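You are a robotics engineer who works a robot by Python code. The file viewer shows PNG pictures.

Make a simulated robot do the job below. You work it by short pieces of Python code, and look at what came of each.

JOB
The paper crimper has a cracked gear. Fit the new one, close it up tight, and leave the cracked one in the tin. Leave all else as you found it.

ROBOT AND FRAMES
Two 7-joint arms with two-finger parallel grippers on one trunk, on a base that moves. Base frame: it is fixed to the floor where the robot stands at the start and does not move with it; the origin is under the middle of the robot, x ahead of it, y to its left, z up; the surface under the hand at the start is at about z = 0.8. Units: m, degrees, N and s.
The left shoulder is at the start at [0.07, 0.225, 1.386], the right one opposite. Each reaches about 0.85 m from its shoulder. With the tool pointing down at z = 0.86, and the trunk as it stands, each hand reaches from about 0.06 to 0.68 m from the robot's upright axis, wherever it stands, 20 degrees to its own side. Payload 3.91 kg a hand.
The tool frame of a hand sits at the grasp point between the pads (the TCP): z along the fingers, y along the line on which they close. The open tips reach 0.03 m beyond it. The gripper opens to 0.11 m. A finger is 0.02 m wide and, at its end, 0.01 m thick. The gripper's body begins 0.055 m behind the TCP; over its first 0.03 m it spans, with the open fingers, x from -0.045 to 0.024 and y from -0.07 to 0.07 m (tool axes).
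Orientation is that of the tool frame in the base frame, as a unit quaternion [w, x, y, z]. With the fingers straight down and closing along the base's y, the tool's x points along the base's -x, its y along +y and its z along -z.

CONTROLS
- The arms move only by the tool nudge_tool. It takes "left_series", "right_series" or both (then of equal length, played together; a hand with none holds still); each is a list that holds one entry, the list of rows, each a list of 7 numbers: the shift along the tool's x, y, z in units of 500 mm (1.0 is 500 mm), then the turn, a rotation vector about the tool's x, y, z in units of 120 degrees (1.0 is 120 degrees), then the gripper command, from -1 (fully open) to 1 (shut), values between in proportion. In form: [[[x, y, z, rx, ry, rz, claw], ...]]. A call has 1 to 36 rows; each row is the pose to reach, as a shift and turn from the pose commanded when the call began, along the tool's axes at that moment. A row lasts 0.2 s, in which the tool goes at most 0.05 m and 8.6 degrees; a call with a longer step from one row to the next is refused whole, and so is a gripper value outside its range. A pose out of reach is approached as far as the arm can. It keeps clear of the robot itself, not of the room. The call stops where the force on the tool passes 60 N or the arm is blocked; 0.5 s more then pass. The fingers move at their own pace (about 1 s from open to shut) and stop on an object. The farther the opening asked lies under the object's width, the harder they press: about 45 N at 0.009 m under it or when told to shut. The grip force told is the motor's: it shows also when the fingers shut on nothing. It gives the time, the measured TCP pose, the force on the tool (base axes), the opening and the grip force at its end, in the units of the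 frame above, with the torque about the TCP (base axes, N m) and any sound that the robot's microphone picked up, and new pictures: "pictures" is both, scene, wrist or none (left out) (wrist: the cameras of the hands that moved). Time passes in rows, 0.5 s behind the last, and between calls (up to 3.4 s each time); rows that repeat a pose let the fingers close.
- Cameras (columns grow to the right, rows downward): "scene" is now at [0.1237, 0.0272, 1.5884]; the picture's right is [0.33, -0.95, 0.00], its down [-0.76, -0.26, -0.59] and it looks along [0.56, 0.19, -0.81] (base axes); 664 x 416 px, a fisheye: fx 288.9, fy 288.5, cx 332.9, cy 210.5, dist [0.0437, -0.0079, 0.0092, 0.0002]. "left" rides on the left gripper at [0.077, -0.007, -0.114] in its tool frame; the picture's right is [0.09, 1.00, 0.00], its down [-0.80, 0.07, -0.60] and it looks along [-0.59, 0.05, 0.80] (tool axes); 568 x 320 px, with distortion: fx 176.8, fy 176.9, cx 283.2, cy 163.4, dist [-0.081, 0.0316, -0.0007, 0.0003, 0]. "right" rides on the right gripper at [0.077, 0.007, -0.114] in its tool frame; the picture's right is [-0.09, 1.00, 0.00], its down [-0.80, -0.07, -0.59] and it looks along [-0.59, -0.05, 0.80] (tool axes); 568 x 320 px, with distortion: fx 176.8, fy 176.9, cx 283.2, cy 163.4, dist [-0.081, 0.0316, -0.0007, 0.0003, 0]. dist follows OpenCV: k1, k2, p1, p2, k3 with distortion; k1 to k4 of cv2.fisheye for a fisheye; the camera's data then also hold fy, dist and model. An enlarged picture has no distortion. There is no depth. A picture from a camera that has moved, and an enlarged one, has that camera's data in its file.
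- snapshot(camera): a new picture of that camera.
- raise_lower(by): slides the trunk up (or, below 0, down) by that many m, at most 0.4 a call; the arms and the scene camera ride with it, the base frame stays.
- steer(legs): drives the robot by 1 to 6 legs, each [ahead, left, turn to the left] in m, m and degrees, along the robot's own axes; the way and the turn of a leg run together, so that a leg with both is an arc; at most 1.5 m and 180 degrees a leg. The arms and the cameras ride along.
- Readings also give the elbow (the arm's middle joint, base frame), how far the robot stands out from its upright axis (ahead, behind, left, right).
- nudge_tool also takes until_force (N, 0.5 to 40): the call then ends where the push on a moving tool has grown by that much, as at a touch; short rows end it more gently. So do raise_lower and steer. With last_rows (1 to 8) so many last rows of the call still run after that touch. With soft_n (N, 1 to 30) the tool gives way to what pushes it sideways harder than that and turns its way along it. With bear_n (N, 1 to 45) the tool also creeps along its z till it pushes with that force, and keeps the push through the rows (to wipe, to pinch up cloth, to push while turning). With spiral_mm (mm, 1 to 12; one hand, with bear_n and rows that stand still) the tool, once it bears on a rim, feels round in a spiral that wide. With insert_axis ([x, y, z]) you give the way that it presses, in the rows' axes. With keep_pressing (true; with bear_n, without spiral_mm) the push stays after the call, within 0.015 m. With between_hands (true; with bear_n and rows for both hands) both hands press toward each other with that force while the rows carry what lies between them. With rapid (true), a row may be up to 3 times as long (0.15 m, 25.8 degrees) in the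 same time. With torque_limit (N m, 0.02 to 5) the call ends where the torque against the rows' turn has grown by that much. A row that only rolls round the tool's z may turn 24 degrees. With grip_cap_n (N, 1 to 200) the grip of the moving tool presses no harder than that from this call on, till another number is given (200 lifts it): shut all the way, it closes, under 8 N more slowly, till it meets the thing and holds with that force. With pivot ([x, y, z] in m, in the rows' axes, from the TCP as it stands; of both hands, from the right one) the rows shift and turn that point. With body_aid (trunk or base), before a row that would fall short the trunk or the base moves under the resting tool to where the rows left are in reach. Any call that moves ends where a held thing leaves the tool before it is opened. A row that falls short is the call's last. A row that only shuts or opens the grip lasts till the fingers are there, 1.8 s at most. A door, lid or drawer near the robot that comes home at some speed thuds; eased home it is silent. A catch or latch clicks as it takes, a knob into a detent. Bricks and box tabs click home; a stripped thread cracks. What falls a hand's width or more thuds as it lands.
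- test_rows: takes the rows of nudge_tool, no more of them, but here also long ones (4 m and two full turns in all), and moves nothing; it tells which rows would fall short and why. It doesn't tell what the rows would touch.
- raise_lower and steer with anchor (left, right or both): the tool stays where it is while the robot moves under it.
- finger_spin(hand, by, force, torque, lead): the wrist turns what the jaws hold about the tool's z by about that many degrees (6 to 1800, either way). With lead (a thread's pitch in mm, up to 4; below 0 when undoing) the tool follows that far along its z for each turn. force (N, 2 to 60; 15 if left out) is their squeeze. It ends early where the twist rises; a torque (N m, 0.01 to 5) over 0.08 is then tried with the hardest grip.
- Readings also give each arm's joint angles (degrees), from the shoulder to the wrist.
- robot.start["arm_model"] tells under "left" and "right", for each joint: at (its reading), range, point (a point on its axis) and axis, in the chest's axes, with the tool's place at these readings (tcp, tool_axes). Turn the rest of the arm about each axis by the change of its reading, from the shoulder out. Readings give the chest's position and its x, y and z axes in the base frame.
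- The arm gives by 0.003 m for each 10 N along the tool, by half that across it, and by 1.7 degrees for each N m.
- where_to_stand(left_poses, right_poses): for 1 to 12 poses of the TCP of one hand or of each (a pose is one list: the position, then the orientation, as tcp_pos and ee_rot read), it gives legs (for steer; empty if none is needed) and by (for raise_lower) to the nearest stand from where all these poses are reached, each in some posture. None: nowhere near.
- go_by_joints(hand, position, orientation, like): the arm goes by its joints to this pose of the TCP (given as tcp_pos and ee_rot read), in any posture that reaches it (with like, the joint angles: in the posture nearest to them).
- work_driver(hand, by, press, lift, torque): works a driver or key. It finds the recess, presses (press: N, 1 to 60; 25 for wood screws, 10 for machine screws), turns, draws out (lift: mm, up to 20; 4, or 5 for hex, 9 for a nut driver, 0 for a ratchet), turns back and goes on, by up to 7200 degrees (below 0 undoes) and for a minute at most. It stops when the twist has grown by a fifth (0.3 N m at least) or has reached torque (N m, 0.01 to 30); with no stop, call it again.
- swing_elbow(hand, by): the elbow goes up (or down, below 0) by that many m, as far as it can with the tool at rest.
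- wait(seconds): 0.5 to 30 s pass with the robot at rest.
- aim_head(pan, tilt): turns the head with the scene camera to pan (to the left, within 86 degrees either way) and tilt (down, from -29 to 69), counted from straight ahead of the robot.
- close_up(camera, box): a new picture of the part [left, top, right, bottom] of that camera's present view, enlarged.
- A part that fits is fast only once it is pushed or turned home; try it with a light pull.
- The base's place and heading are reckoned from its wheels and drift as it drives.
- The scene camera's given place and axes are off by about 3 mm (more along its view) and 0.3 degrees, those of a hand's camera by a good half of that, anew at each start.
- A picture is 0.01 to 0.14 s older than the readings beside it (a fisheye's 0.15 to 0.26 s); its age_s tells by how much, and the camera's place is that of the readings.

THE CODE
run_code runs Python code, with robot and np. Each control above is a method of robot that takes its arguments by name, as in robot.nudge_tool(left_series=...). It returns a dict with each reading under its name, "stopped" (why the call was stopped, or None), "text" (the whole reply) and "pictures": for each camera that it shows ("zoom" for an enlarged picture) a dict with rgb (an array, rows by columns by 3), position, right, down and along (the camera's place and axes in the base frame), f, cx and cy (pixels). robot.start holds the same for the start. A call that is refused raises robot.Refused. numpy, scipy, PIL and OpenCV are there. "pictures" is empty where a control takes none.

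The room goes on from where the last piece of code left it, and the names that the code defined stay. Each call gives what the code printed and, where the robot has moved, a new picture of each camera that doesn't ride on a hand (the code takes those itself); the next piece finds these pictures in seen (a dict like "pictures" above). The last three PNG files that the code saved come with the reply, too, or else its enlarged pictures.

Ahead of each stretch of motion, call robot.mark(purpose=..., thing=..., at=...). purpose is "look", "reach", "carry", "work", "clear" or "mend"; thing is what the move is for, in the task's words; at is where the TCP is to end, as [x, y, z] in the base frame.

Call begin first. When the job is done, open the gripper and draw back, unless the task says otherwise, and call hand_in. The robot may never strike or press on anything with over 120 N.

Request:
begin()

```text
The code runs in /workdir/runs/start0.
clock: 0.0
left_tcp_pos: [0.316, 0.3124, 1.0351]
left_ee_rot: [-0.002, 0.001, 1.0, -0.001]
left_contact_force: [0.7, -0.9, -0.2]
left_ft_torque: [0.02, 0.0, 0.0]
left_grip_width: 0.1101
left_grip_force: 0.0
left_joint angles: [32.0, 79.2, -47.9, 128.5, -83.6, -16.8, 134.5]
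left_elbow: [0.1178, 0.5173, 1.3335]
right_tcp_pos: [0.3746, 0.0423, 1.0343]
right_ee_rot: [-0.002, 0.0, 1.0, -0.001]
right_contact_force: [0.8, -0.5, -0.1]
right_ft_torque: [-0.01, -0.01, -0.02]
right_grip_width: 0.1099
right_grip_force: 0.0
right_joint angles: [7.3, -5.1, -42.2, 106.1, 2.6, -114.8, 40.0]
right_elbow: [0.1234, -0.1864, 1.0943]
trunk travel left (down, up): [-0.881, 0.059]
robot x, y, heading: [0.0, -0.0023, -0.1]
stands out: [0.426, 0.265, 0.593, 0.284]
chest position: [0.0038, 0.0024, 1.3862]
chest axes: [[1.0, 0.0, -0.0026], [0.0, 1.0, -0.0019], [0.0026, 0.0019, 1.0]]
head pan, tilt: [19.1, 53.5]
at 0 s; pictures: scene
```

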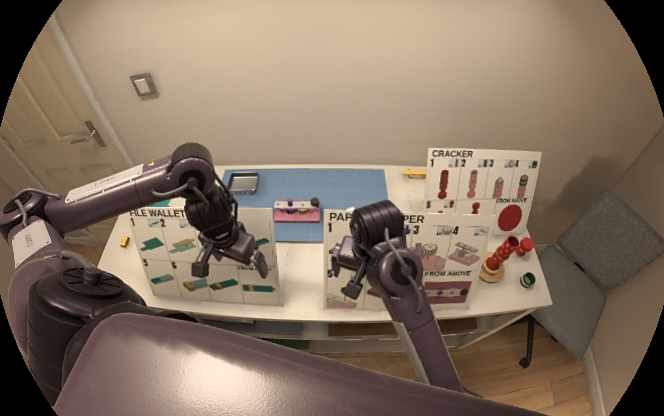

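```python
print(robot.start['text'])
from PIL import Image
def sv(r,name,cam=None):
    p=r['pictures'] if 'pictures' in r else r
    k=cam or list(p.keys())[0]
    Image.fromarray(p[k]['rgb']).save(name)
    return p[k]
z1=sv(robot.close_up(camera='scene',box=[210,150,390,260]),'z1.png')
z2=sv(robot.close_up(camera='scene',box=[310,195,500,320]),'z2.png')
z3=sv(robot.close_up(camera='scene',box=[265,185,335,235]),'z3.png')
print({k:v for k,v in z3.items() if k!='rgb'}, z3['rgb'].shape)
```

```text
clock: 0.0
left_tcp_pos: [0.316, 0.3124, 1.0351]
left_ee_rot: [-0.002, 0.001, 1.0, -0.001]
left_contact_force: [0.7, -0.9, -0.2]
left_ft_torque: [0.02, 0.0, 0.0]
left_grip_width: 0.1101
left_grip_force: 0.0
left_joint angles: [32.0, 79.2, -47.9, 128.5, -83.6, -16.8, 134.5]
left_elbow: [0.1178, 0.5173, 1.3335]
right_tcp_pos: [0.3746, 0.0423, 1.0343]
right_ee_rot: [-0.002, 0.0, 1.0, -0.001]
right_contact_force: [0.8, -0.5, -0.1]
right_ft_torque: [-0.01, -0.01, -0.02]
right_grip_width: 0.1099
right_grip_force: 0.0
right_joint angles: [7.3, -5.1, -42.2, 106.1, 2.6, -114.8, 40.0]
right_elbow: [0.1234, -0.1864, 1.0943]
trunk travel left (down, up): [-0.881, 0.059]
robot x, y, heading: [0.0, -0.0023, -0.1]
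stands out: [0.426, 0.265, 0.593, 0.284]
chest position: [0.0038, 0.0024, 1.3862]
chest axes: [[1.0, 0.0, -0.0026], [0.0, 1.0, -0.0019], [0.0026, 0.0019, 1.0]]
head pan, tilt: [19.1, 53.5]
{'position': array([0.1237, 0.0272, 1.5884]), 'right': array([ 0.3267, -0.9451,  0.001 ]), 'down': array([-0.7618, -0.2639, -0.5916]), 'along': array([ 0.5594,  0.1925, -0.8062]), 'f': 2477.0, 'cx': 619.6, 'cy': 336.3, 'age_s': 0.214} (664, 664, 3)
at 0 s; pictures: z1.png, z2.png, z3.png
```

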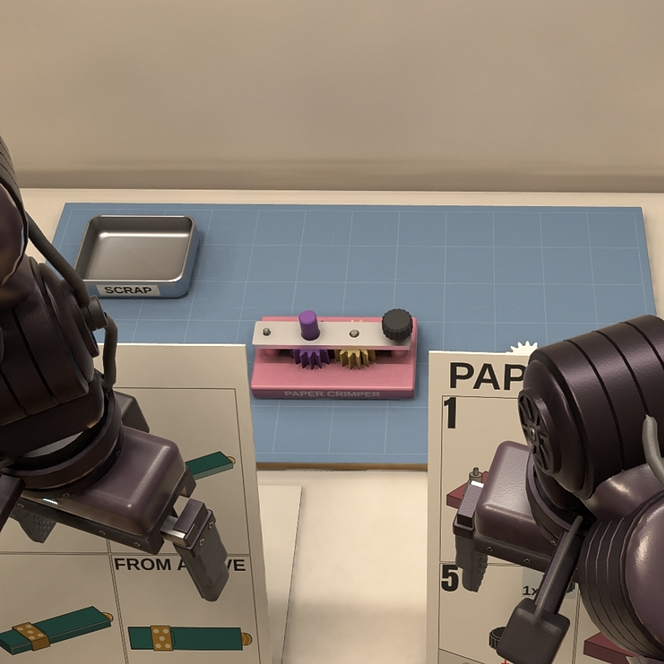

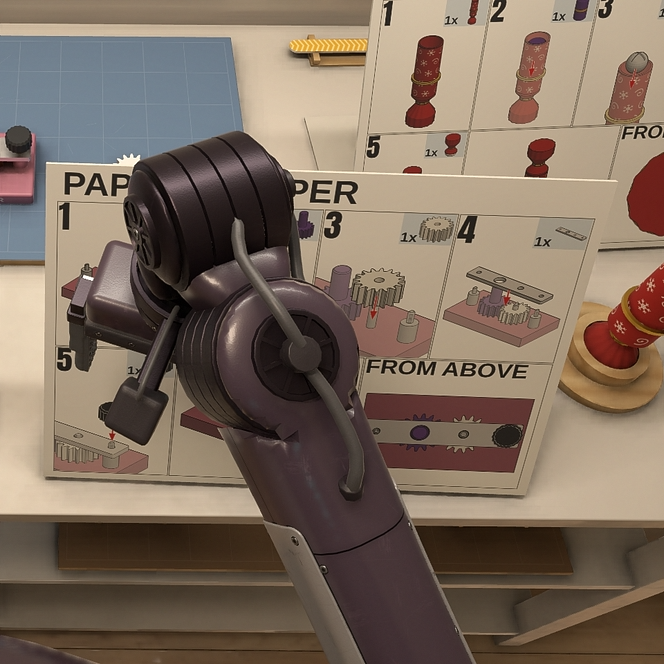

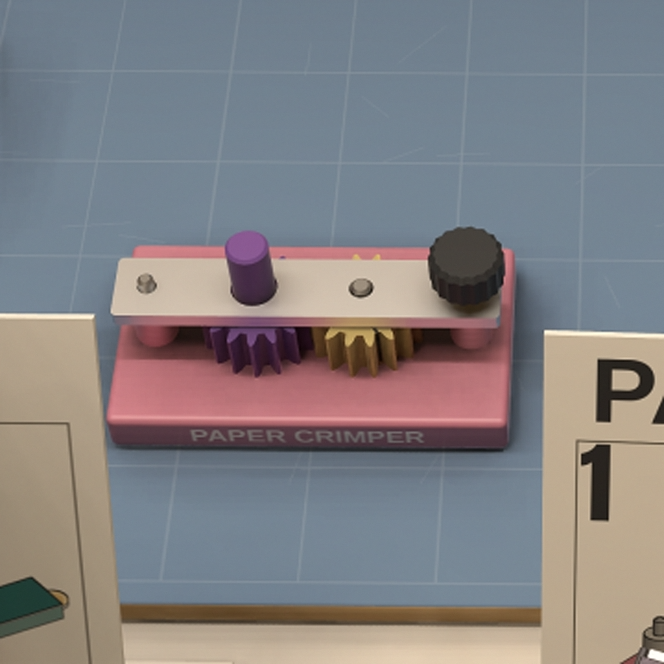

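```python
r1=sv(robot.snapshot(camera='right'),'r.png')
l1=sv(robot.snapshot(camera='left'),'l.png')
z2=sv(robot.close_up(camera='scene',box=[400,215,490,315]),'z2.png')
print({k:v for k,v in r1.items() if k!='rgb'})
print({k:v for k,v in l1.items() if k!='rgb'})
print(robot.start.keys()); print(robot.start['arm_model'])
```

```text
{'position': array([0.2963, 0.0509, 1.149 ]), 'right': array([ 0.086 ,  0.9963, -0.0031]), 'down': array([ 0.802 , -0.0674,  0.5935]), 'along': array([ 0.5911, -0.0535, -0.8048]), 'f': 176.8, 'cx': 283.2, 'cy': 163.4, 'fy': 176.9, 'dist': array([-0.081 ,  0.0316, -0.0007,  0.0003,  0.    ]), 'model': 'radial', 'age_s': 0.035}
{'position': array([0.2389, 0.3055, 1.1498]), 'right': array([-8.740e-02,  9.961e-01, -6.000e-04]), 'down': array([0.8018, 0.0706, 0.5935]), 'along': array([ 0.5913,  0.0514, -0.8049]), 'f': 176.8, 'cx': 283.2, 'cy': 163.4, 'fy': 176.9, 'dist': array([-0.081 ,  0.0316, -0.0007,  0.0003,  0.    ]), 'model': 'radial', 'age_s': 0.03}
dict_keys(['stopped', 'text', 'clock', 'left_tcp_pos', 'left_ee_rot', 'left_contact_force', 'left_ft_torque', 'left_grip_width', 'left_grip_force', 'left_joint angles', 'left_elbow', 'right_tcp_pos', 'right_ee_rot', 'right_contact_force', 'right_ft_torque', 'right_grip_width', 'right_grip_force', 'right_joint angles', 'right_elbow', 'trunk travel left (down, up)', 'robot x, y, heading', 'stands out', 'chest position', 'chest axes', 'head pan, tilt', 'pictures', 'arm_model'])
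{'left': {'at': [32.05, 79.21, -47.86, 128.49, -83.62, -16.77, 134.55], 'range': [[-66.0, 170.0], [-23.0, 147.0], [-147.0, 147.0], [2.0, 144.0], [-84.0, 84.0], [-115.0, 115.0], [-172.0, 172.0]], 'point': [[0.0663, 0.1523, 0.0007], [0.0663, 0.2223, 0.0008], [0.0753, 0.3107, -0.0133], [0.1154, 0.5143, -0.0513], [0.3244, 0.3229, -0.087], [0.3095, 0.3076, -0.159], [0.3097, 0.3078, -0.214]], 'axis': [[0.0, -1.0, -0.0019], [0.8462, -0.001, 0.5328], [-0.0997, -0.9826, 0.1565], [-0.2762, -0.1237, -0.9531], [-0.6729, -0.6831, 0.2837], [-0.7126, 0.7015, -0.0011], [-0.0043, -0.0028, 1.0]], 'slides': [False, False, False, False, False, False, False], 'tcp': [0.3103, 0.3082, -0.349], 'tool_axes': [[-1.0, 0.0001, -0.0043], [0.0001, 1.0, 0.0028], [0.0043, 0.0028, -1.0]]}, 'right': {'at': [7.26, -5.11, -42.17, 106.07, 2.61, -114.78, 40.04], 'range': [[-66.0, 170.0], [-23.0, 147.0], [-147.0, 147.0], [2.0, 144.0], [-84.0, 84.0], [-115.0, 115.0], [-172.0, 172.0]], 'point': [[0.0663, -0.1577, 0.0001], [0.0663, -0.2277, -0.0001], [0.0779, -0.2195, -0.089], [0.1194, -0.1871, -0.2932], [0.315, -0.0057, -0.1906], [0.3669, 0.038, -0.1588], [0.3672, 0.0381, -0.2138]], 'axis': [[0.0, -1.0, -0.0019], [-0.9916, 0.0002, -0.129], [0.1285, 0.0909, -0.9875], [0.6742, -0.7383, 0.0198], [0.3248, 0.2724, -0.9057], [0.6433, -0.7656, 0.0004], [0.0043, 0.003, -1.0]], 'slides': [False, False, False, False, False, False, False], 'tcp': [0.3678, 0.0385, -0.3488], 'tool_axes': [[-1.0, 0.0001, -0.0043], [0.0001, 1.0, 0.003], [0.0043, 0.003, -1.0]]}}
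at 0 s; pictures: r.png, l.png, z2.png
```

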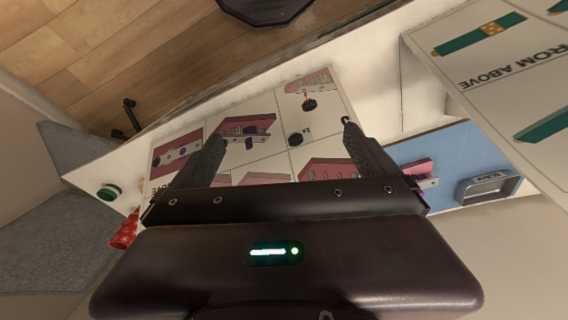

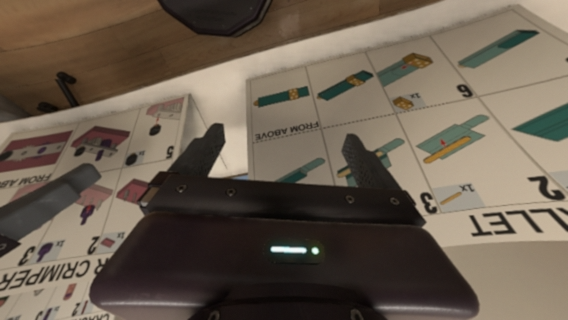

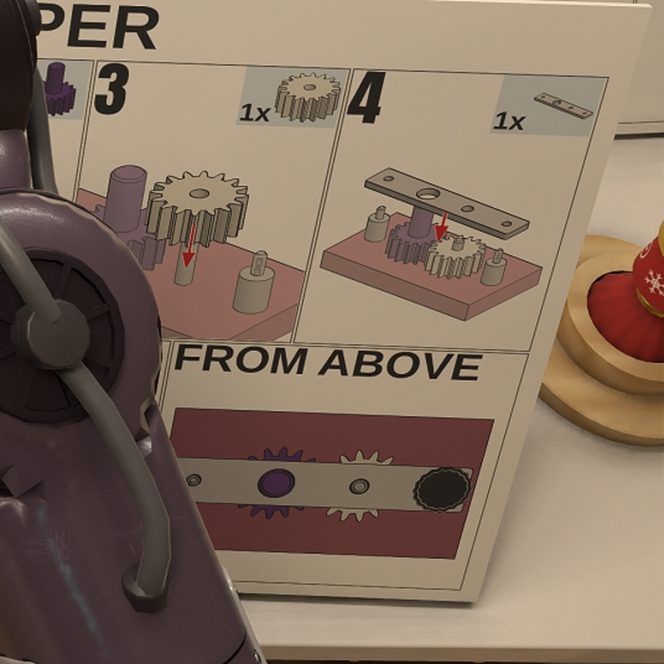

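```python
def svr(r,name):
    p=r['pictures']; k=list(p.keys())[0]
    Image.fromarray(p[k]['rgb'][::-1,::-1]).save(name); return p[k]
a=svr(robot.close_up(camera='right',box=[205,60,355,190]),'z1.png')
a=svr(robot.close_up(camera='left',box=[0,85,200,285]),'z2.png')
a=svr(robot.close_up(camera='right',box=[380,110,530,240]),'z3.png')
```

```text
at 0 s; pictures: z1.png, z2.png, z3.png
```

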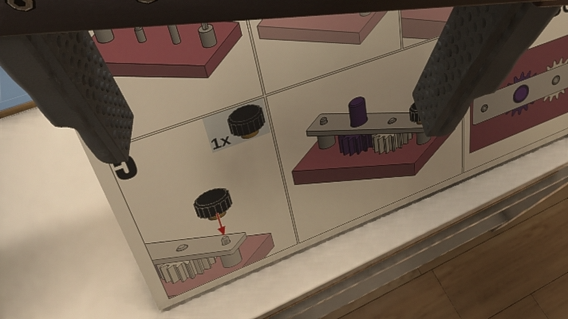

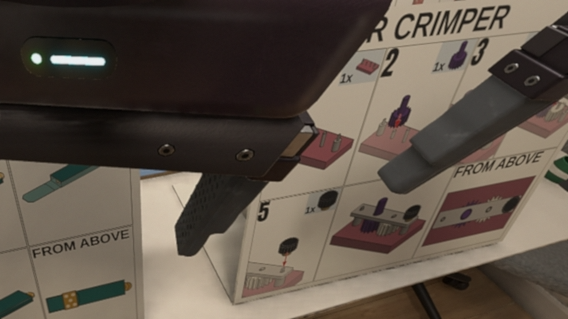

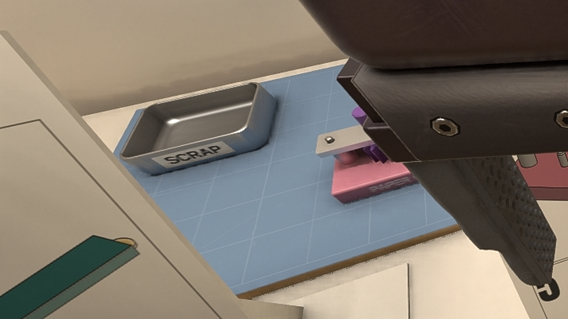

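```python
import cv2
from scipy.spatial.transform import Rotation as Rot
def ray(p,u,v):
    fx=p['f']; fy=p.get('fy',fx)
    if 'dist' in p and p.get('model') is not None:
        K=np.array([[fx,0,p['cx']],[0,fy,p['cy']],[0,0,1]])
        pt=np.array([[[u,v]]],float)
        if p['model']=='radial': x,y=cv2.undistortPoints(pt,K,np.array(p['dist']))[0,0]
        else: x,y=cv2.fisheye.undistortPoints(pt,K,np.array(p['dist']))[0,0]
    else:
        x=(u-p['cx'])/fx; y=(v-p['cy'])/fy
    d=np.array(p['right'])*x+np.array(p['down'])*y+np.array(p['along'])
    return np.array(p['position']),d/np.linalg.norm(d)
def onz(p,u,v,z):
    o,d=ray(p,u,v); return o+d*(z-o[2])/d[2]
def tri(*rs):
    A=np.zeros((3,3));b=np.zeros(3)
    for o,d in rs:
        M=np.eye(3)-np.outer(d,d);A+=M;b+=M@o
    x=np.linalg.solve(A,b)
    return x,[float(np.linalg.norm(np.cross(x-o,d))) for o,d in rs]
def proj(p,X):
    d=np.array(X)-p['position']
    c=np.array([d@p['right'],d@p['down'],d@p['along']])
    fx=p['f']; fy=p.get('fy',fx)
    if 'dist' in p and p.get('model') is not None:
        K=np.array([[fx,0,p['cx']],[0,fy,p['cy']],[0,0,1]])
        if p['model']=='radial': return cv2.projectPoints(c.reshape(1,1,3),np.zeros(3),np.zeros(3),K,np.array(p['dist']))[0][0,0]
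        return cv2.fisheye.projectPoints(c.reshape(1,1,3),np.zeros(3),np.zeros(3),K,np.array(p['dist']))[0][0,0]
    return np.array([p['cx']+fx*c[0]/c[2],p['cy']+fy*c[1]/c[2]])
np.set_printoptions(precision=4,suppress=True)
zr=sv(robot.close_up(camera='right',box=[400,150,460,200]),'zr.png')
print({k:v for k,v in zr.items() if k!='rgb'},zr['rgb'].shape)
zs=sv(robot.close_up(camera='scene',box=[270,185,325,235]),'zs.png')
print({k:v for k,v in zs.items() if k!='rgb'},zs['rgb'].shape)
print({k:v for k,v in z1.items() if k!='rgb'})
S0=robot.start['pictures']['scene']
print({k:v for k,v in S0.items() if k!='rgb'})
```

```text
{'position': array([0.2963, 0.0509, 1.149 ]), 'right': array([ 0.086 ,  0.9963, -0.0031]), 'down': array([ 0.802 , -0.0674,  0.5935]), 'along': array([ 0.5911, -0.0535, -0.8048]), 'f': 1070.7, 'cx': -644.8, 'cy': 84.7, 'age_s': 0.035} (319, 568, 3)
{'position': array([0.1237, 0.0272, 1.5884]), 'right': array([ 0.3267, -0.9451,  0.001 ]), 'down': array([-0.7618, -0.2639, -0.5916]), 'along': array([ 0.5594,  0.1925, -0.8062]), 'f': 2477.0, 'cx': 639.5, 'cy': 336.3, 'age_s': 0.214} (664, 664, 3)
{'position': array([0.1237, 0.0272, 1.5884]), 'right': array([ 0.3267, -0.9451,  0.001 ]), 'down': array([-0.7618, -0.2639, -0.5916]), 'along': array([ 0.5594,  0.1925, -0.8062]), 'f': 1009.6, 'cx': 459.5, 'cy': 353.1, 'age_s': 0.214}
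{'position': array([0.1237, 0.0272, 1.5884]), 'right': array([ 0.3267, -0.9451,  0.001 ]), 'down': array([-0.7618, -0.2639, -0.5916]), 'along': array([ 0.5594,  0.1925, -0.8062]), 'f': 288.9, 'cx': 332.9, 'cy': 210.5, 'fy': 288.5, 'dist': array([ 0.0437, -0.0079,  0.0092,  0.0002]), 'model': 'fisheye', 'age_s': 0.214}
at 0 s; pictures: zr.png, zs.png
```

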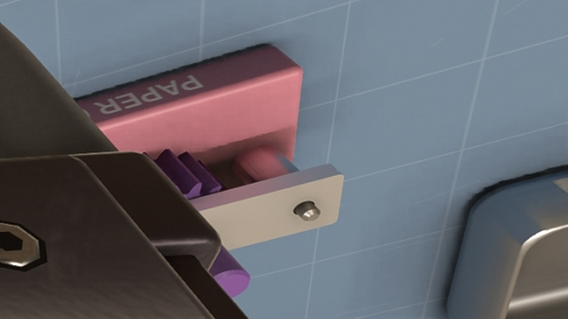

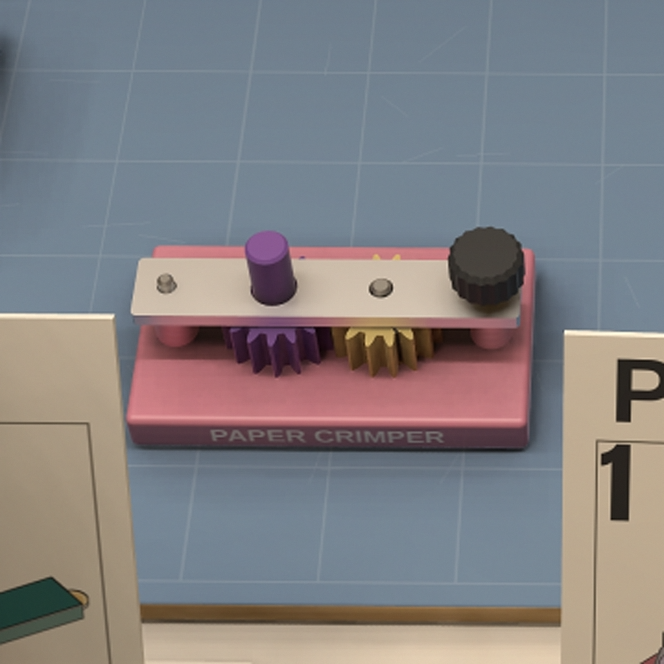

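```python
print('pin top',tri(ray(zs,165,279),ray(zr,311,213)))
print('plate near-left top',tri(ray(zs,132,316),ray(zr,344,175)))
print('plate far-left top',tri(ray(zs,139,258),ray(zr,337,223)))
print('base near-left top',tri(ray(zs,127,421),ray(zr,303,69)))
print('base near-left bottom',tri(ray(zs,132,445),ray(zr,272,44)))
print('purple top',tri(ray(zs,267,246),ray(zr,232,283)))
for n,uv in dict(matNL=(250,468),matNR=(428,469),matFL=(65,203),matFR=(641,207),tinNL=(85,297),tinNR=(187,297),gear=(525,352)).items():
    print(n,onz(z1,*uv,0.80))
Image.fromarray(S0['rgb']).resize((1992,1248),Image.LANCZOS).save('s.png')
Image.fromarray(r1['rgb']).resize((1704,960),Image.LANCZOS).save('r.png')
Image.fromarray(l1['rgb']).resize((1704,960),Image.LANCZOS).save('l.png')
```

```text
pin top (array([0.5967, 0.3763, 0.8595]), [5.0890181291431895e-05, 5.089018129121922e-05])
plate near-left top (array([0.578 , 0.3803, 0.8592]), [0.0005862659267251651, 0.0005862659267254081])
plate far-left top (array([0.6044, 0.3907, 0.8573]), [0.00046304897766996655, 0.00046304897766993777])
base near-left top (array([0.5514, 0.3746, 0.8305]), [0.0006123998085744988, 0.000612399808574445])
base near-left bottom (array([0.5525, 0.3762, 0.8125]), [0.0008499856475998363, 0.0008499856475997553])
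purple top (array([0.6069, 0.3373, 0.8824]), [0.000873455707870499, 0.0008734557078704086])
matNL [0.4891 0.3508 0.8   ]
matNR [0.5402 0.2001 0.8   ]
matFL [0.7216 0.6866 0.8   ]
matFR [0.9208 0.0937 0.8   ]
tinNL [0.6134 0.5955 0.8   ]
tinNR [0.6471 0.4983 0.8   ]
gear [0.6928 0.1559 0.8   ]
at 0 s; pictures: s.png, r.png, l.png
```

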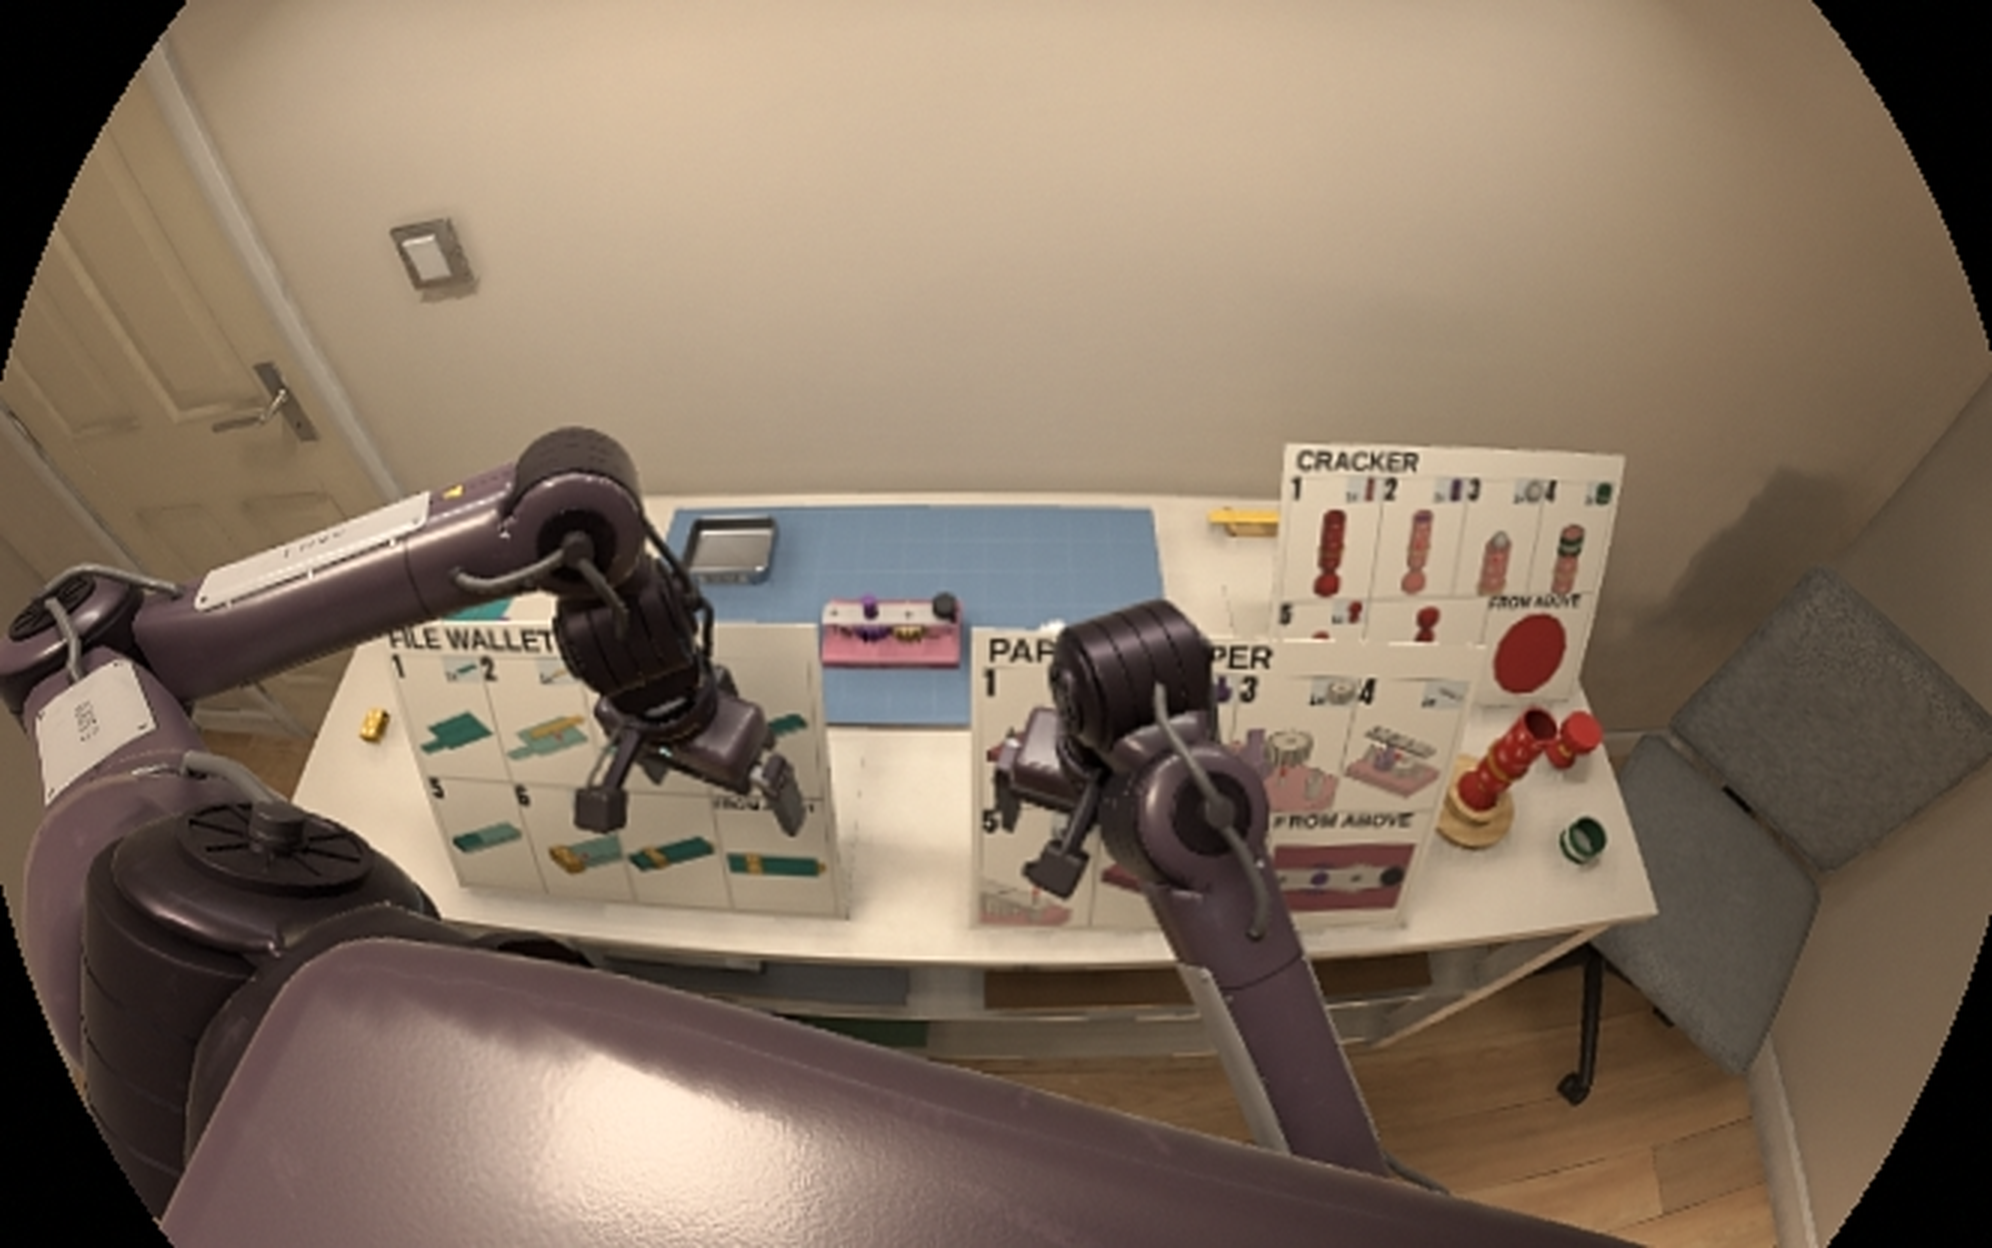

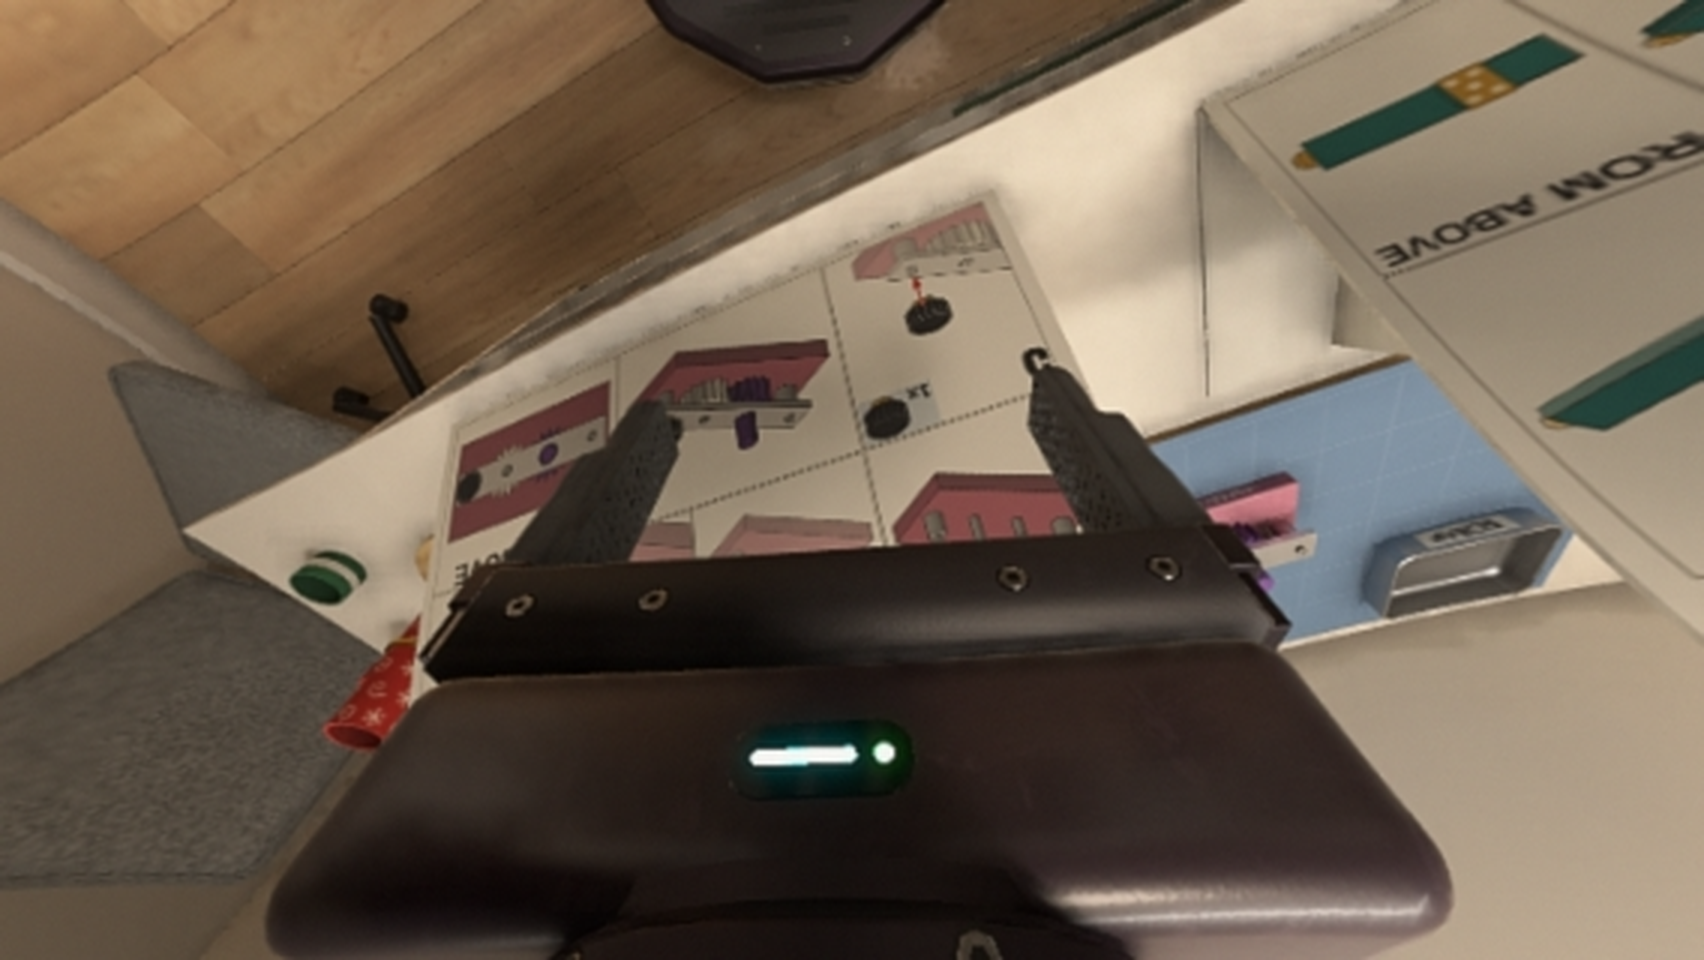

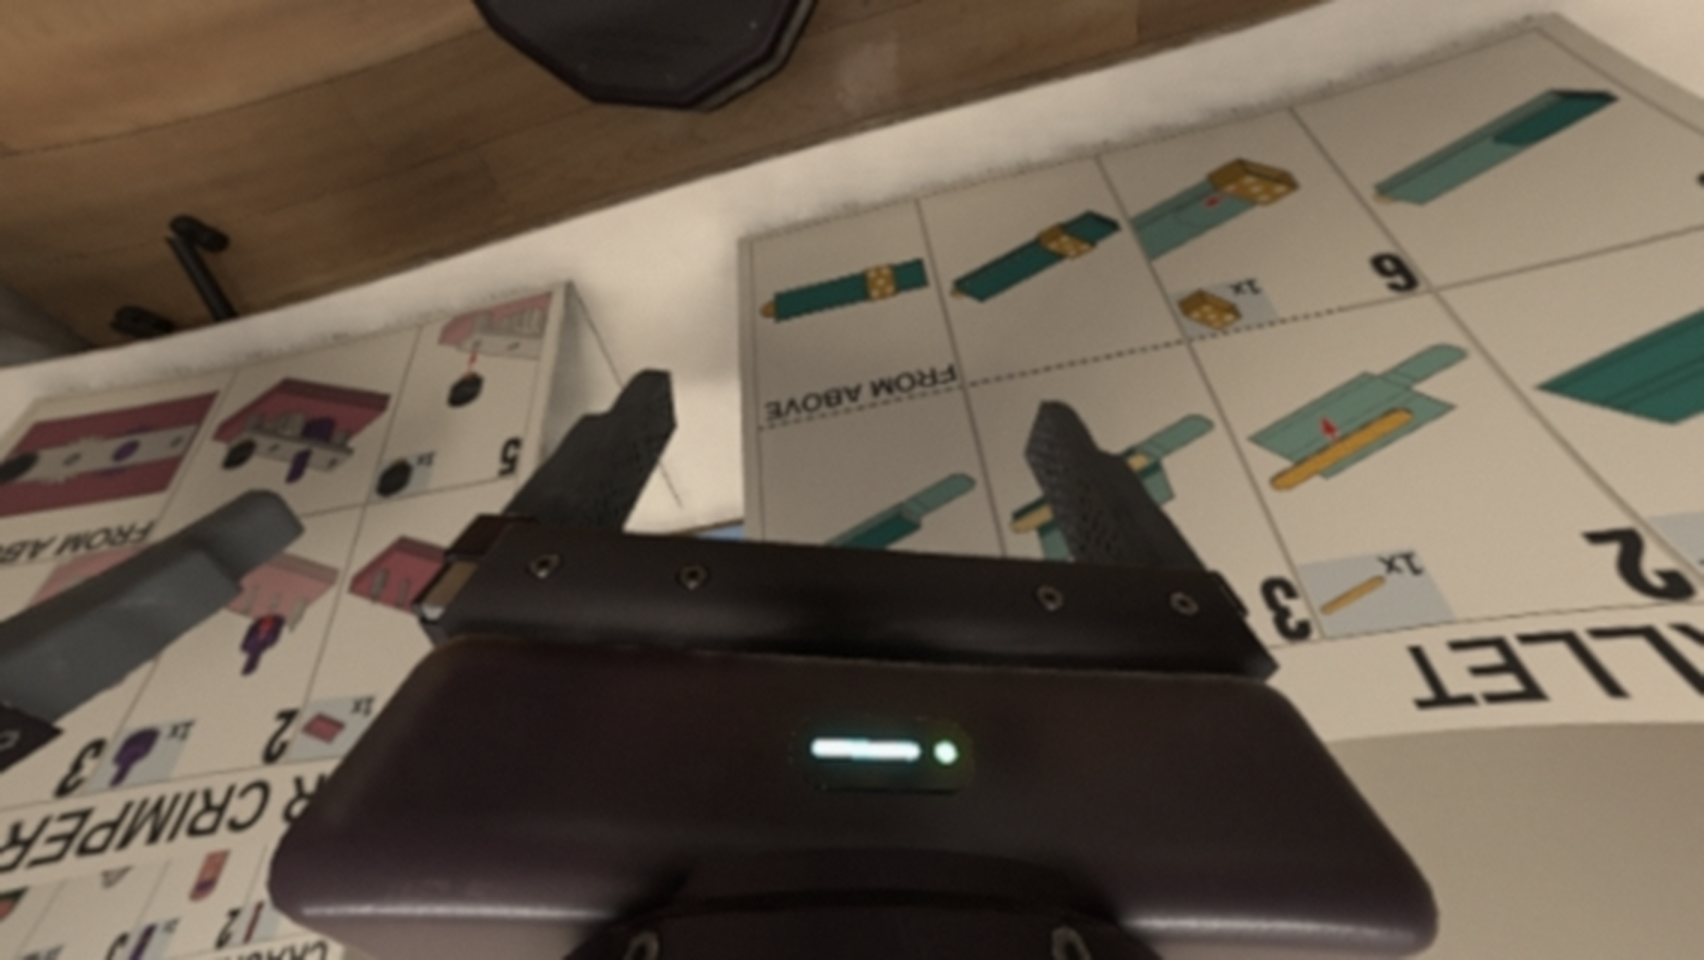

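```python
def R3(p,u,v): return ray(p,(u+.5)/3-.5,(v+.5)/3-.5)
th=np.radians(19.0)
U=np.array([np.cos(th),np.sin(th),0]);V=np.array([-np.sin(th),np.cos(th),0]);Z=np.array([0,0,1.])
def T(x): return np.array([x@U,x@V,x[2]])
def B(u,v,z): return u*U+v*V+z*Z
pts=[]
for rs in [(R3(S0,970,928),R3(r1,990,190),R3(l1,568,281)),(R3(r1,927,315),R3(l1,465,390)),(R3(r1,886,418),R3(l1,394,478)),(R3(l1,137,755),R3(S0,1222,688)),(R3(S0,1320,878),R3(r1,548,453),R3(l1,125,450))]:
    x,e=tri(*rs);pts.append(x);print(T(x),e)
pts=np.array(pts);c=pts.mean(0);n=np.linalg.svd(pts-c)[2][2];print(T(n))
def onpl(r,c,n): o,d=r; return o+d*((c-o)@n)/(d@n)
for uv in [(972,628),(1485,647),(1405,925)]: print('crimper card',T(onpl(R3(S0,*uv),c,n)))
pts=[]
for rs in [(R3(S0,847,917),R3(r1,1203,103),R3(l1,740,240)),(R3(S0,755,864),R3(r1,1478,85),R3(l1,880,283)),(R3(S0,523,795),R3(l1,1395,272)),(R3(S0,548,640),R3(l1,1435,675)),(R3(S0,820,798),R3(r1,1385,275),R3(l1,758,428))]:
    x,e=tri(*rs);pts.append(x);print(T(x),e)
pts=np.array(pts);c=pts.mean(0);n=np.linalg.svd(pts-c)[2][2];print(T(n))
for uv in [(815,625),(385,620),(462,885)]: print('wallet card',T(onpl(R3(S0,*uv),c,n)))
for n_,uv in dict(matNL=(250,464),matNR=(428,465),matFL=(65,203),matFR=(641,207),tinNL=(85,297),tinNR=(187,297),tableFar=(400,190)).items():
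    print(n_,T(onz(z1,*uv,0.81)))
print('gear far edge',T(onz(z1,525,342,0.83)))
print('table front',T(onz(S0,900/3,958/3,0.80)),T(onz(S0,1655/3,912/3,0.80)))
for n_,uv,z in [('pin',(165,279),.862),('purple',(267,246),.883),('pin2',(381,286),.86),('nut',(486,254),.878)]:
    print(n_,T(onz(zs,*uv,z)))
print(T(np.array(robot.start['left_tcp_pos'])),T(np.array(robot.start['right_tcp_pos'])))
print('base front',T(onz(r1,770/3,80/3,0.1)),T(onz(r1,770/3,80/3,0.0)),tri(R3(r1,768,78),R3(l1,595,102)),tri(R3(r1,860,72),R3(l1,700,108)))
```

```text
[0.3651 0.0113 0.7986] [0.0015698378464653869, 0.0012195715499340933, 0.0018971732888442851]
[ 0.3983 -0.0488  0.8637] [0.0010724809554890137, 0.0010724809554889905]
[ 0.4235 -0.0854  0.9098] [0.0007663456609681834, 0.0007663456609680855]
[ 0.487  -0.1898  1.0234] [0.00048089883665593193, 0.00048089883665578524]
[ 0.384  -0.3086  0.8562] [0.0004495893104629577, 0.0009046999273069476, 0.00047943578133946704]
[ 0.8639 -0.0363 -0.5024]
crimper card [0.5166 0.0063 1.0615]
crimper card [ 0.4987 -0.4131  1.0611]
crimper card [ 0.3479 -0.4122  0.8017]
[0.3707 0.1289 0.8013] [0.0011543419254383528, 0.0026746433878085483, 0.0017656233756272897]
[0.4015 0.2075 0.8586] [0.0012221583553055186, 0.0010049253554026746, 0.0019828808669665895]
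[0.4315 0.4247 0.9196] [0.001554024007641415, 0.0015540240076413446]
[0.5085 0.3571 1.0554] [4.909785658467375e-05, 4.909785658474749e-05]
[0.438  0.1369 0.9234] [0.0013161126743800845, 0.0016230253575361439, 0.0013093418307429385]
[ 0.8739  0.0136 -0.4859]
wallet card [0.517  0.1266 1.0646]
wallet card [0.516  0.5239 1.0738]
wallet card [0.3703 0.5404 0.8123]
matNL [0.5749 0.1706 0.81  ]
matNR [0.5742 0.0131 0.81  ]
matFL [0.8959 0.4088 0.81  ]
matFR [ 0.8913 -0.2087  0.81  ]
tinNL [0.7656 0.3586 0.81  ]
tinNR [0.7658 0.257  0.81  ]
tableFar [0.9164 0.0501 0.81  ]
gear far edge [ 0.6954 -0.0762  0.83  ]
table front [0.3326 0.0753 0.8   ] [ 0.3256 -0.7313  0.8   ]
pin [0.6848 0.1609 0.862 ]
purple [0.6838 0.1206 0.883 ]
pin2 [0.6832 0.0811 0.86  ]
nut [0.6842 0.0414 0.878 ]
[0.4005 0.1925 1.0351] [ 0.368  -0.082   1.0343]
base front [ 0.2035 -0.1505  0.1   ] [ 0.1946 -0.1603  0.    ] (array([ 0.2492, -0.0618,  0.2378]), [0.004485260921838322, 0.004485260921838363]) (array([0.2481, 0.0672, 0.1468]), [0.0032604531842334214, 0.0032604531842334557])
at 0 s; pictures: none, as the robot has not moved
```

```python
AM=robot.start['arm_model']
def fk(hand,q):
    m=AM[hand];R=np.eye(3);t=np.zeros(3);P=[];A=[]
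    for i in range(7):
        p=np.array(m['point'][i]);a=np.array(m['axis'][i]);a=a/np.linalg.norm(a)
        P.append(R@p+t);A.append(R@a)
        Ri=Rot.from_rotvec(a*np.radians(q[i]-m['at'][i])).as_matrix()
        t=R@(p-Ri@p)+t;R=R@Ri
    return R@np.array(m['tcp'])+t,R@np.array(m['tool_axes']).T,np.array(P),np.array(A)
for h in ['left','right']:
    p,R,P,A=fk(h,[0]*7);print(h,p,'\n',R,'\n',P,'\n',A)
for e in [2,10,20,30,40,50,60]:
    print(e,[round(np.linalg.norm(fk('left',[0,0,0,e,r,0,0])[2][5]-fk('left',[0,0,0,e,r,0,0])[2][1]),3) for r in (-84,-45,0,45,84)])
def Rdown(yaw):  # yaw in base frame; 0 => tool x = -X
    return Rot.from_euler('z',yaw,degrees=True).as_matrix()@np.diag([-1.,1,-1])
def quat(R):
    q=Rot.from_matrix(R).as_quat();return [q[3],q[0],q[1],q[2]]
def Rq(q): return Rot.from_quat([q[1],q[2],q[3],q[0]]).as_matrix()
def pose(p,R): return [float(x) for x in list(p)+quat(R)]
nut=B(.684,.041,.885);g=B(.684,.081,.855);ng=B(.672,-.076,.835);tin=B(.80,.30,.85)
print(robot.where_to_stand(left_poses=[pose(x,Rdown(19+90)) for x in (nut,g,ng,tin)])['text'])
print(robot.where_to_stand(left_poses=[pose(x,Rdown(19)) for x in (nut,g,ng)])['text'])
print(robot.where_to_stand(right_poses=[pose(x,Rdown(19)) for x in (nut,g,ng)])['text'])
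print(robot.where_to_stand(right_poses=[pose(x,Rdown(19)) for x in (nut,g,ng)],left_poses=[pose(x,Rdown(19)) for x in (g,)])['text'])
z4=sv(robot.close_up(camera='scene',box=[230,280,400,400]),'z1.png')
z5=sv(robot.close_up(camera='scene',box=[420,270,580,400]),'z2.png')
```

```text
left [ 0.0685  0.2241 -0.8492] 
 [[-1.     -0.0001  0.0025]
 [-0.0001  1.      0.002 ]
 [-0.0025  0.002  -1.    ]] 
 [[ 0.0663  0.1523  0.0007]
 [ 0.0663  0.2223  0.0008]
 [ 0.0665  0.2224 -0.0892]
 [ 0.0871  0.2229 -0.2991]
 [ 0.0678  0.2235 -0.5841]
 [ 0.068   0.2237 -0.6592]
 [ 0.0681  0.2238 -0.7142]] 
 [[ 0.     -1.     -0.0019]
 [ 1.      0.      0.0026]
 [-0.0026 -0.002   1.    ]
 [ 0.0001 -1.     -0.002 ]
 [ 1.      0.0002  0.0025]
 [ 0.0002 -1.     -0.002 ]
 [-0.0025 -0.002   1.    ]]
right [ 0.0686 -0.2262 -0.8501] 
 [[-1.      0.0002  0.0027]
 [ 0.0002  1.      0.0017]
 [-0.0027  0.0017 -1.    ]] 
 [[ 0.0663 -0.1577  0.0001]
 [ 0.0663 -0.2277 -0.0001]
 [ 0.0666 -0.2275 -0.0901]
 [ 0.0871 -0.2271 -0.3   ]
 [ 0.0678 -0.2266 -0.5852]
 [ 0.0681 -0.2264 -0.6601]
 [ 0.0682 -0.2264 -0.7151]] 
 [[ 0.     -1.     -0.0019]
 [-1.     -0.     -0.0027]
 [ 0.0027  0.0019 -1.    ]
 [-0.0001 -1.     -0.0018]
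 [-1.      0.0001 -0.0027]
 [-0.0002 -1.     -0.0018]
 [ 0.0027  0.0017 -1.    ]]
2 [np.float64(0.598), np.float64(0.641), np.float64(0.661), np.float64(0.641), np.float64(0.598)]
10 [np.float64(0.599), np.float64(0.641), np.float64(0.661), np.float64(0.641), np.float64(0.599)]
20 [np.float64(0.595), np.float64(0.638), np.float64(0.657), np.float64(0.638), np.float64(0.595)]
30 [np.float64(0.588), np.float64(0.629), np.float64(0.648), np.float64(0.629), np.float64(0.588)]
40 [np.float64(0.576), np.float64(0.616), np.float64(0.634), np.float64(0.616), np.float64(0.576)]
50 [np.float64(0.559), np.float64(0.598), np.float64(0.616), np.float64(0.598), np.float64(0.559)]
60 [np.float64(0.539), np.float64(0.575), np.float64(0.592), np.float64(0.575), np.float64(0.539)]
legs: [[0.0, 0.15, 0.0], [0.0, 0.0, -30.0]]
by: -0.3
legs: [[0.075, -0.075, 0.0]]
by: -0.3
legs: [[0.0, 0.0, 60.0]]
by: -0.3
legs: None
by: None
at 0 s; pictures: scene, z1.png, z2.png
```

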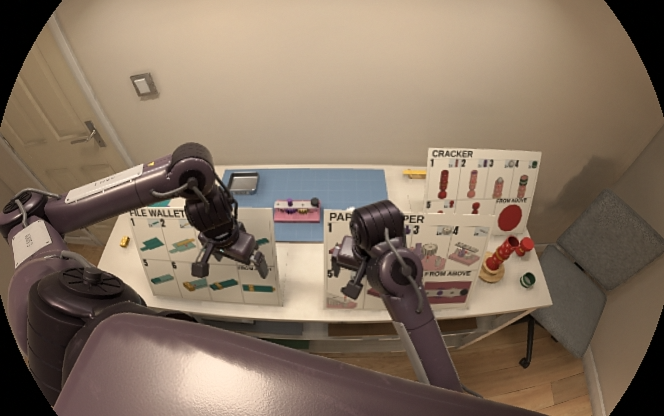

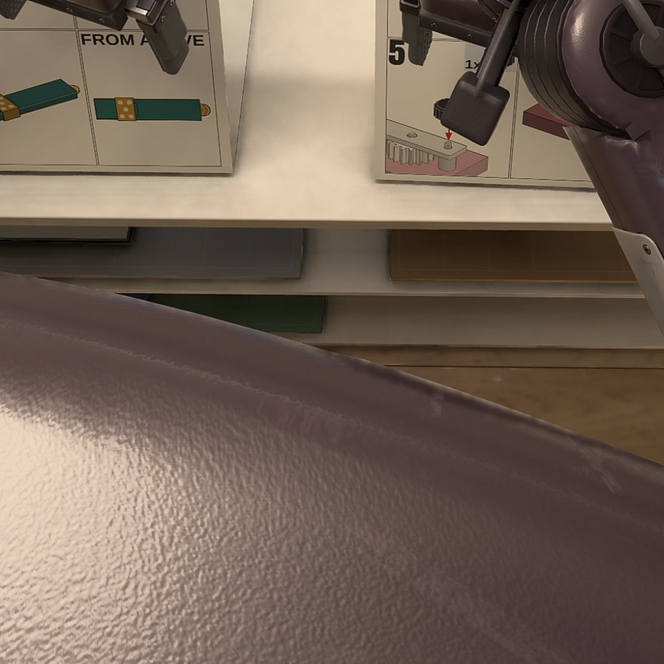

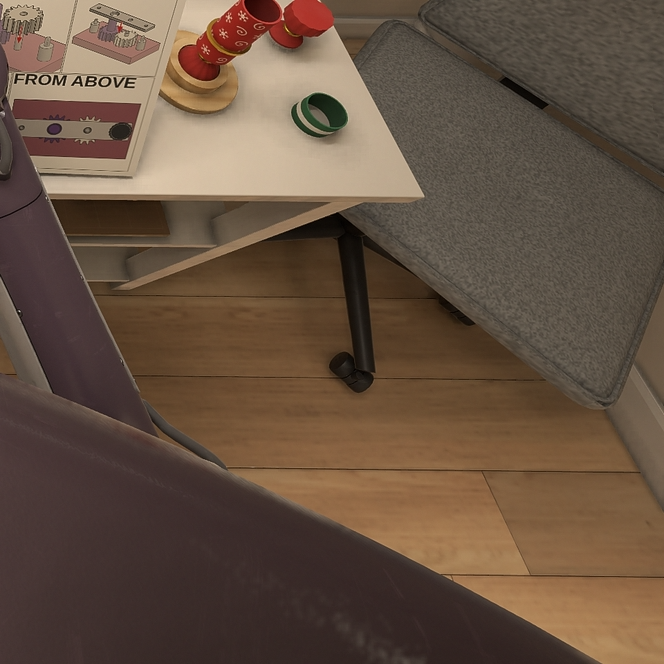

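```python
from scipy.optimize import least_squares
def chest_of(bu,bv,head,z): return B(bu,bv,z),Rot.from_euler('z',head,degrees=True).as_matrix()
def ik(hand,ch,p,R,q0,w=0.002,ez=None):
    c,Rc=ch;rg=np.array(AM[hand]['range'])
    def f(q):
        pp,RR,P,A=fk(hand,q)
        r=[(c+Rc@pp-p)*1000,np.degrees(Rot.from_matrix(Rc@RR@R.T).as_rotvec())*3,w*(q-q0)*np.array([1,1,1,1,1,1,.1])]
        if ez is not None: r.append([((c+Rc@P[3])[2]-ez)*20])
        return np.concatenate(r)
    s=least_squares(f,np.clip(q0,rg[:,0]+1.1,rg[:,1]-1.1),bounds=(rg[:,0]+1,rg[:,1]-1))
    return s.x,np.linalg.norm(s.fun[:6])
cards=[(np.array([.5166,.0063,1.063]),np.array([.4987,-.4131,1.063])),(np.array([.517,.1266,1.066]),np.array([.516,.545,1.066]))]
cardpts=np.concatenate([np.linspace(a,b,60) for a,b in cards])
def clear(hand,ch,q):
    c,Rc=ch;pp,RR,P,A=fk(hand,q);W=[T(c+Rc@x) for x in list(P[[1,3,4,5]])+[pp]]
    S=np.concatenate([np.linspace(W[i],W[i+1],20) for i in range(4)])
    return np.min(np.linalg.norm(S[:,None]-cardpts[None],axis=2)),W
q0=np.array(robot.start['left_joint angles'])
for st in [(.04,.03,-23,1.386),(.04,.05,-30,1.386),(.04,.05,-30,1.33),(.04,.07,-30,1.30)]:
    ch=chest_of(*st);print(st);q=q0
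    for n_,p in [('over',B(.684,.041,1.14)),('nut',nut),('gear',B(.684,.081,.863)),('tin',B(.80,.30,.85)),('new',B(.672,-.076,.843))]:
        q,e=ik('left',ch,p,Rdown(-71),q)
        cl,W=clear('left',ch,q)
        print('  ',n_,q.round(0),round(e,2),'clr',round(cl,3),'elbow',W[1],'w',W[2])
for n_,uv in dict(a=(95,216),b=(196,216),c=(187,280),d=(72,280)).items(): print(T(onz(z1,*uv,0.835)))
zt=sv(robot.close_up(camera='scene',box=[215,160,270,205]),'z1.png')
ztr=sv(robot.close_up(camera='right',box=[445,160,535,215]),'z2.png')
```

```text
(0.04, 0.03, -23, 1.386)
   over [ 115.   67. -121.   88.  -83.   10.   60.] 0.0 clr 0.187 elbow [0.5108 0.2679 1.4347] w [0.6727 0.0346 1.404 ]
   nut [  78.   53. -124.   67.  -47.    9.   62.] 0.0 clr 0.171 elbow [0.5311 0.1961 1.3375] w [0.6738 0.0355 1.1492]
   gear [  75.   56. -124.   66.  -43.    9.   59.] 0.0 clr 0.164 elbow [0.5264 0.2132 1.3289] w [0.6735 0.0746 1.1271]
   tin [  46.   48. -145.    7.    0.   53.   75.] 11.51 clr 0.126 elbow [0.4866 0.2168 1.231 ] w [0.7248 0.28   1.0867]
   new [  79.   26. -146.   51.  -31.   24.   86.] 0.0 clr 0.13 elbow [0.5168 0.0625 1.3167] w [ 0.6419 -0.0779  1.1018]
(0.04, 0.05, -30, 1.386)
   over [ 130.   75. -136.   92.  -83.    9.   62.] 0.0 clr 0.187 elbow [0.519  0.2738 1.435 ] w [0.6731 0.0353 1.4041]
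   nut [  85.   59. -136.   73.  -40.   11.   69.] 0.0 clr 0.17 elbow [0.5479 0.186  1.3584] w [0.6709 0.0359 1.1488]
   gear [  81.   62. -137.   71.  -36.   11.   66.] 0.0 clr 0.168 elbow [0.5442 0.202  1.3491] w [0.6708 0.0751 1.1267]
   tin [  39.   53. -135.    7.    0.   54.   74.] 4.33 clr 0.13 elbow [0.4982 0.2152 1.2299] w [0.7348 0.2817 1.0844]
   new [  79.   35. -143.   56.  -32.   20.   86.] 0.0 clr 0.137 elbow [0.5343 0.0673 1.3225] w [ 0.6464 -0.0779  1.1036]
(0.04, 0.05, -30, 1.33)
   over [-21. 123.   7.  96. -69.  29.  69.] 0.0 clr 0.187 elbow [0.4915 0.2506 1.478 ] w [0.6506 0.028  1.396 ]
   nut [-65. 135.  -2.  88. -16.  18.  91.] 9.76 clr 0.163 elbow [0.5428 0.1335 1.4033] w [0.6521 0.0494 1.1531]
   gear [-65. 127.  -1.  88. -17.  15.  83.] 16.53 clr 0.153 elbow [0.5448 0.1732 1.3898] w [0.6512 0.092  1.1375]
   tin [-65. 104.  -4.  63. -16.  25.  55.] 47.13 clr 0.187 elbow [0.5192 0.2815 1.3438] w [0.709  0.2874 1.1303]
   new [-65. 146.   1.  93.  -9.  12. 105.] 73.21 clr 0.124 elbow [0.5309 0.0792 1.4188] w [ 0.6158 -0.0169  1.1635]
(0.04, 0.07, -30, 1.3)
   over [-22. 128.   9.  94. -69.  33.  70.] 0.0 clr 0.187 elbow [0.4862 0.2524 1.4672] w [0.645  0.027  1.3927]
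   nut [-65. 129.  13.  86. -33.  19.  83.] 0.0 clr 0.166 elbow [0.5447 0.1812 1.3646] w [0.6599 0.0379 1.1461]
   gear [-65. 129.   4.  86. -24.  19.  83.] 0.0 clr 0.16 elbow [0.5448 0.1836 1.3633] w [0.66   0.0782 1.1241]
   tin [-65. 109.  -6.  62. -17.  30.  59.] 29.54 clr 0.186 elbow [0.5282 0.2806 1.324 ] w [0.7253 0.2852 1.1174]
   new [-65. 146.   5.  90. -13.  15. 104.] 55.68 clr 0.125 elbow [0.5305 0.0979 1.3892] w [ 0.62   -0.0186  1.1442]
[0.8527 0.3601 0.835 ]
[0.8529 0.2563 0.835 ]
[0.7668 0.2517 0.835 ]
[0.7665 0.364  0.835 ]
at 0 s; pictures: z1.png, z2.png
```

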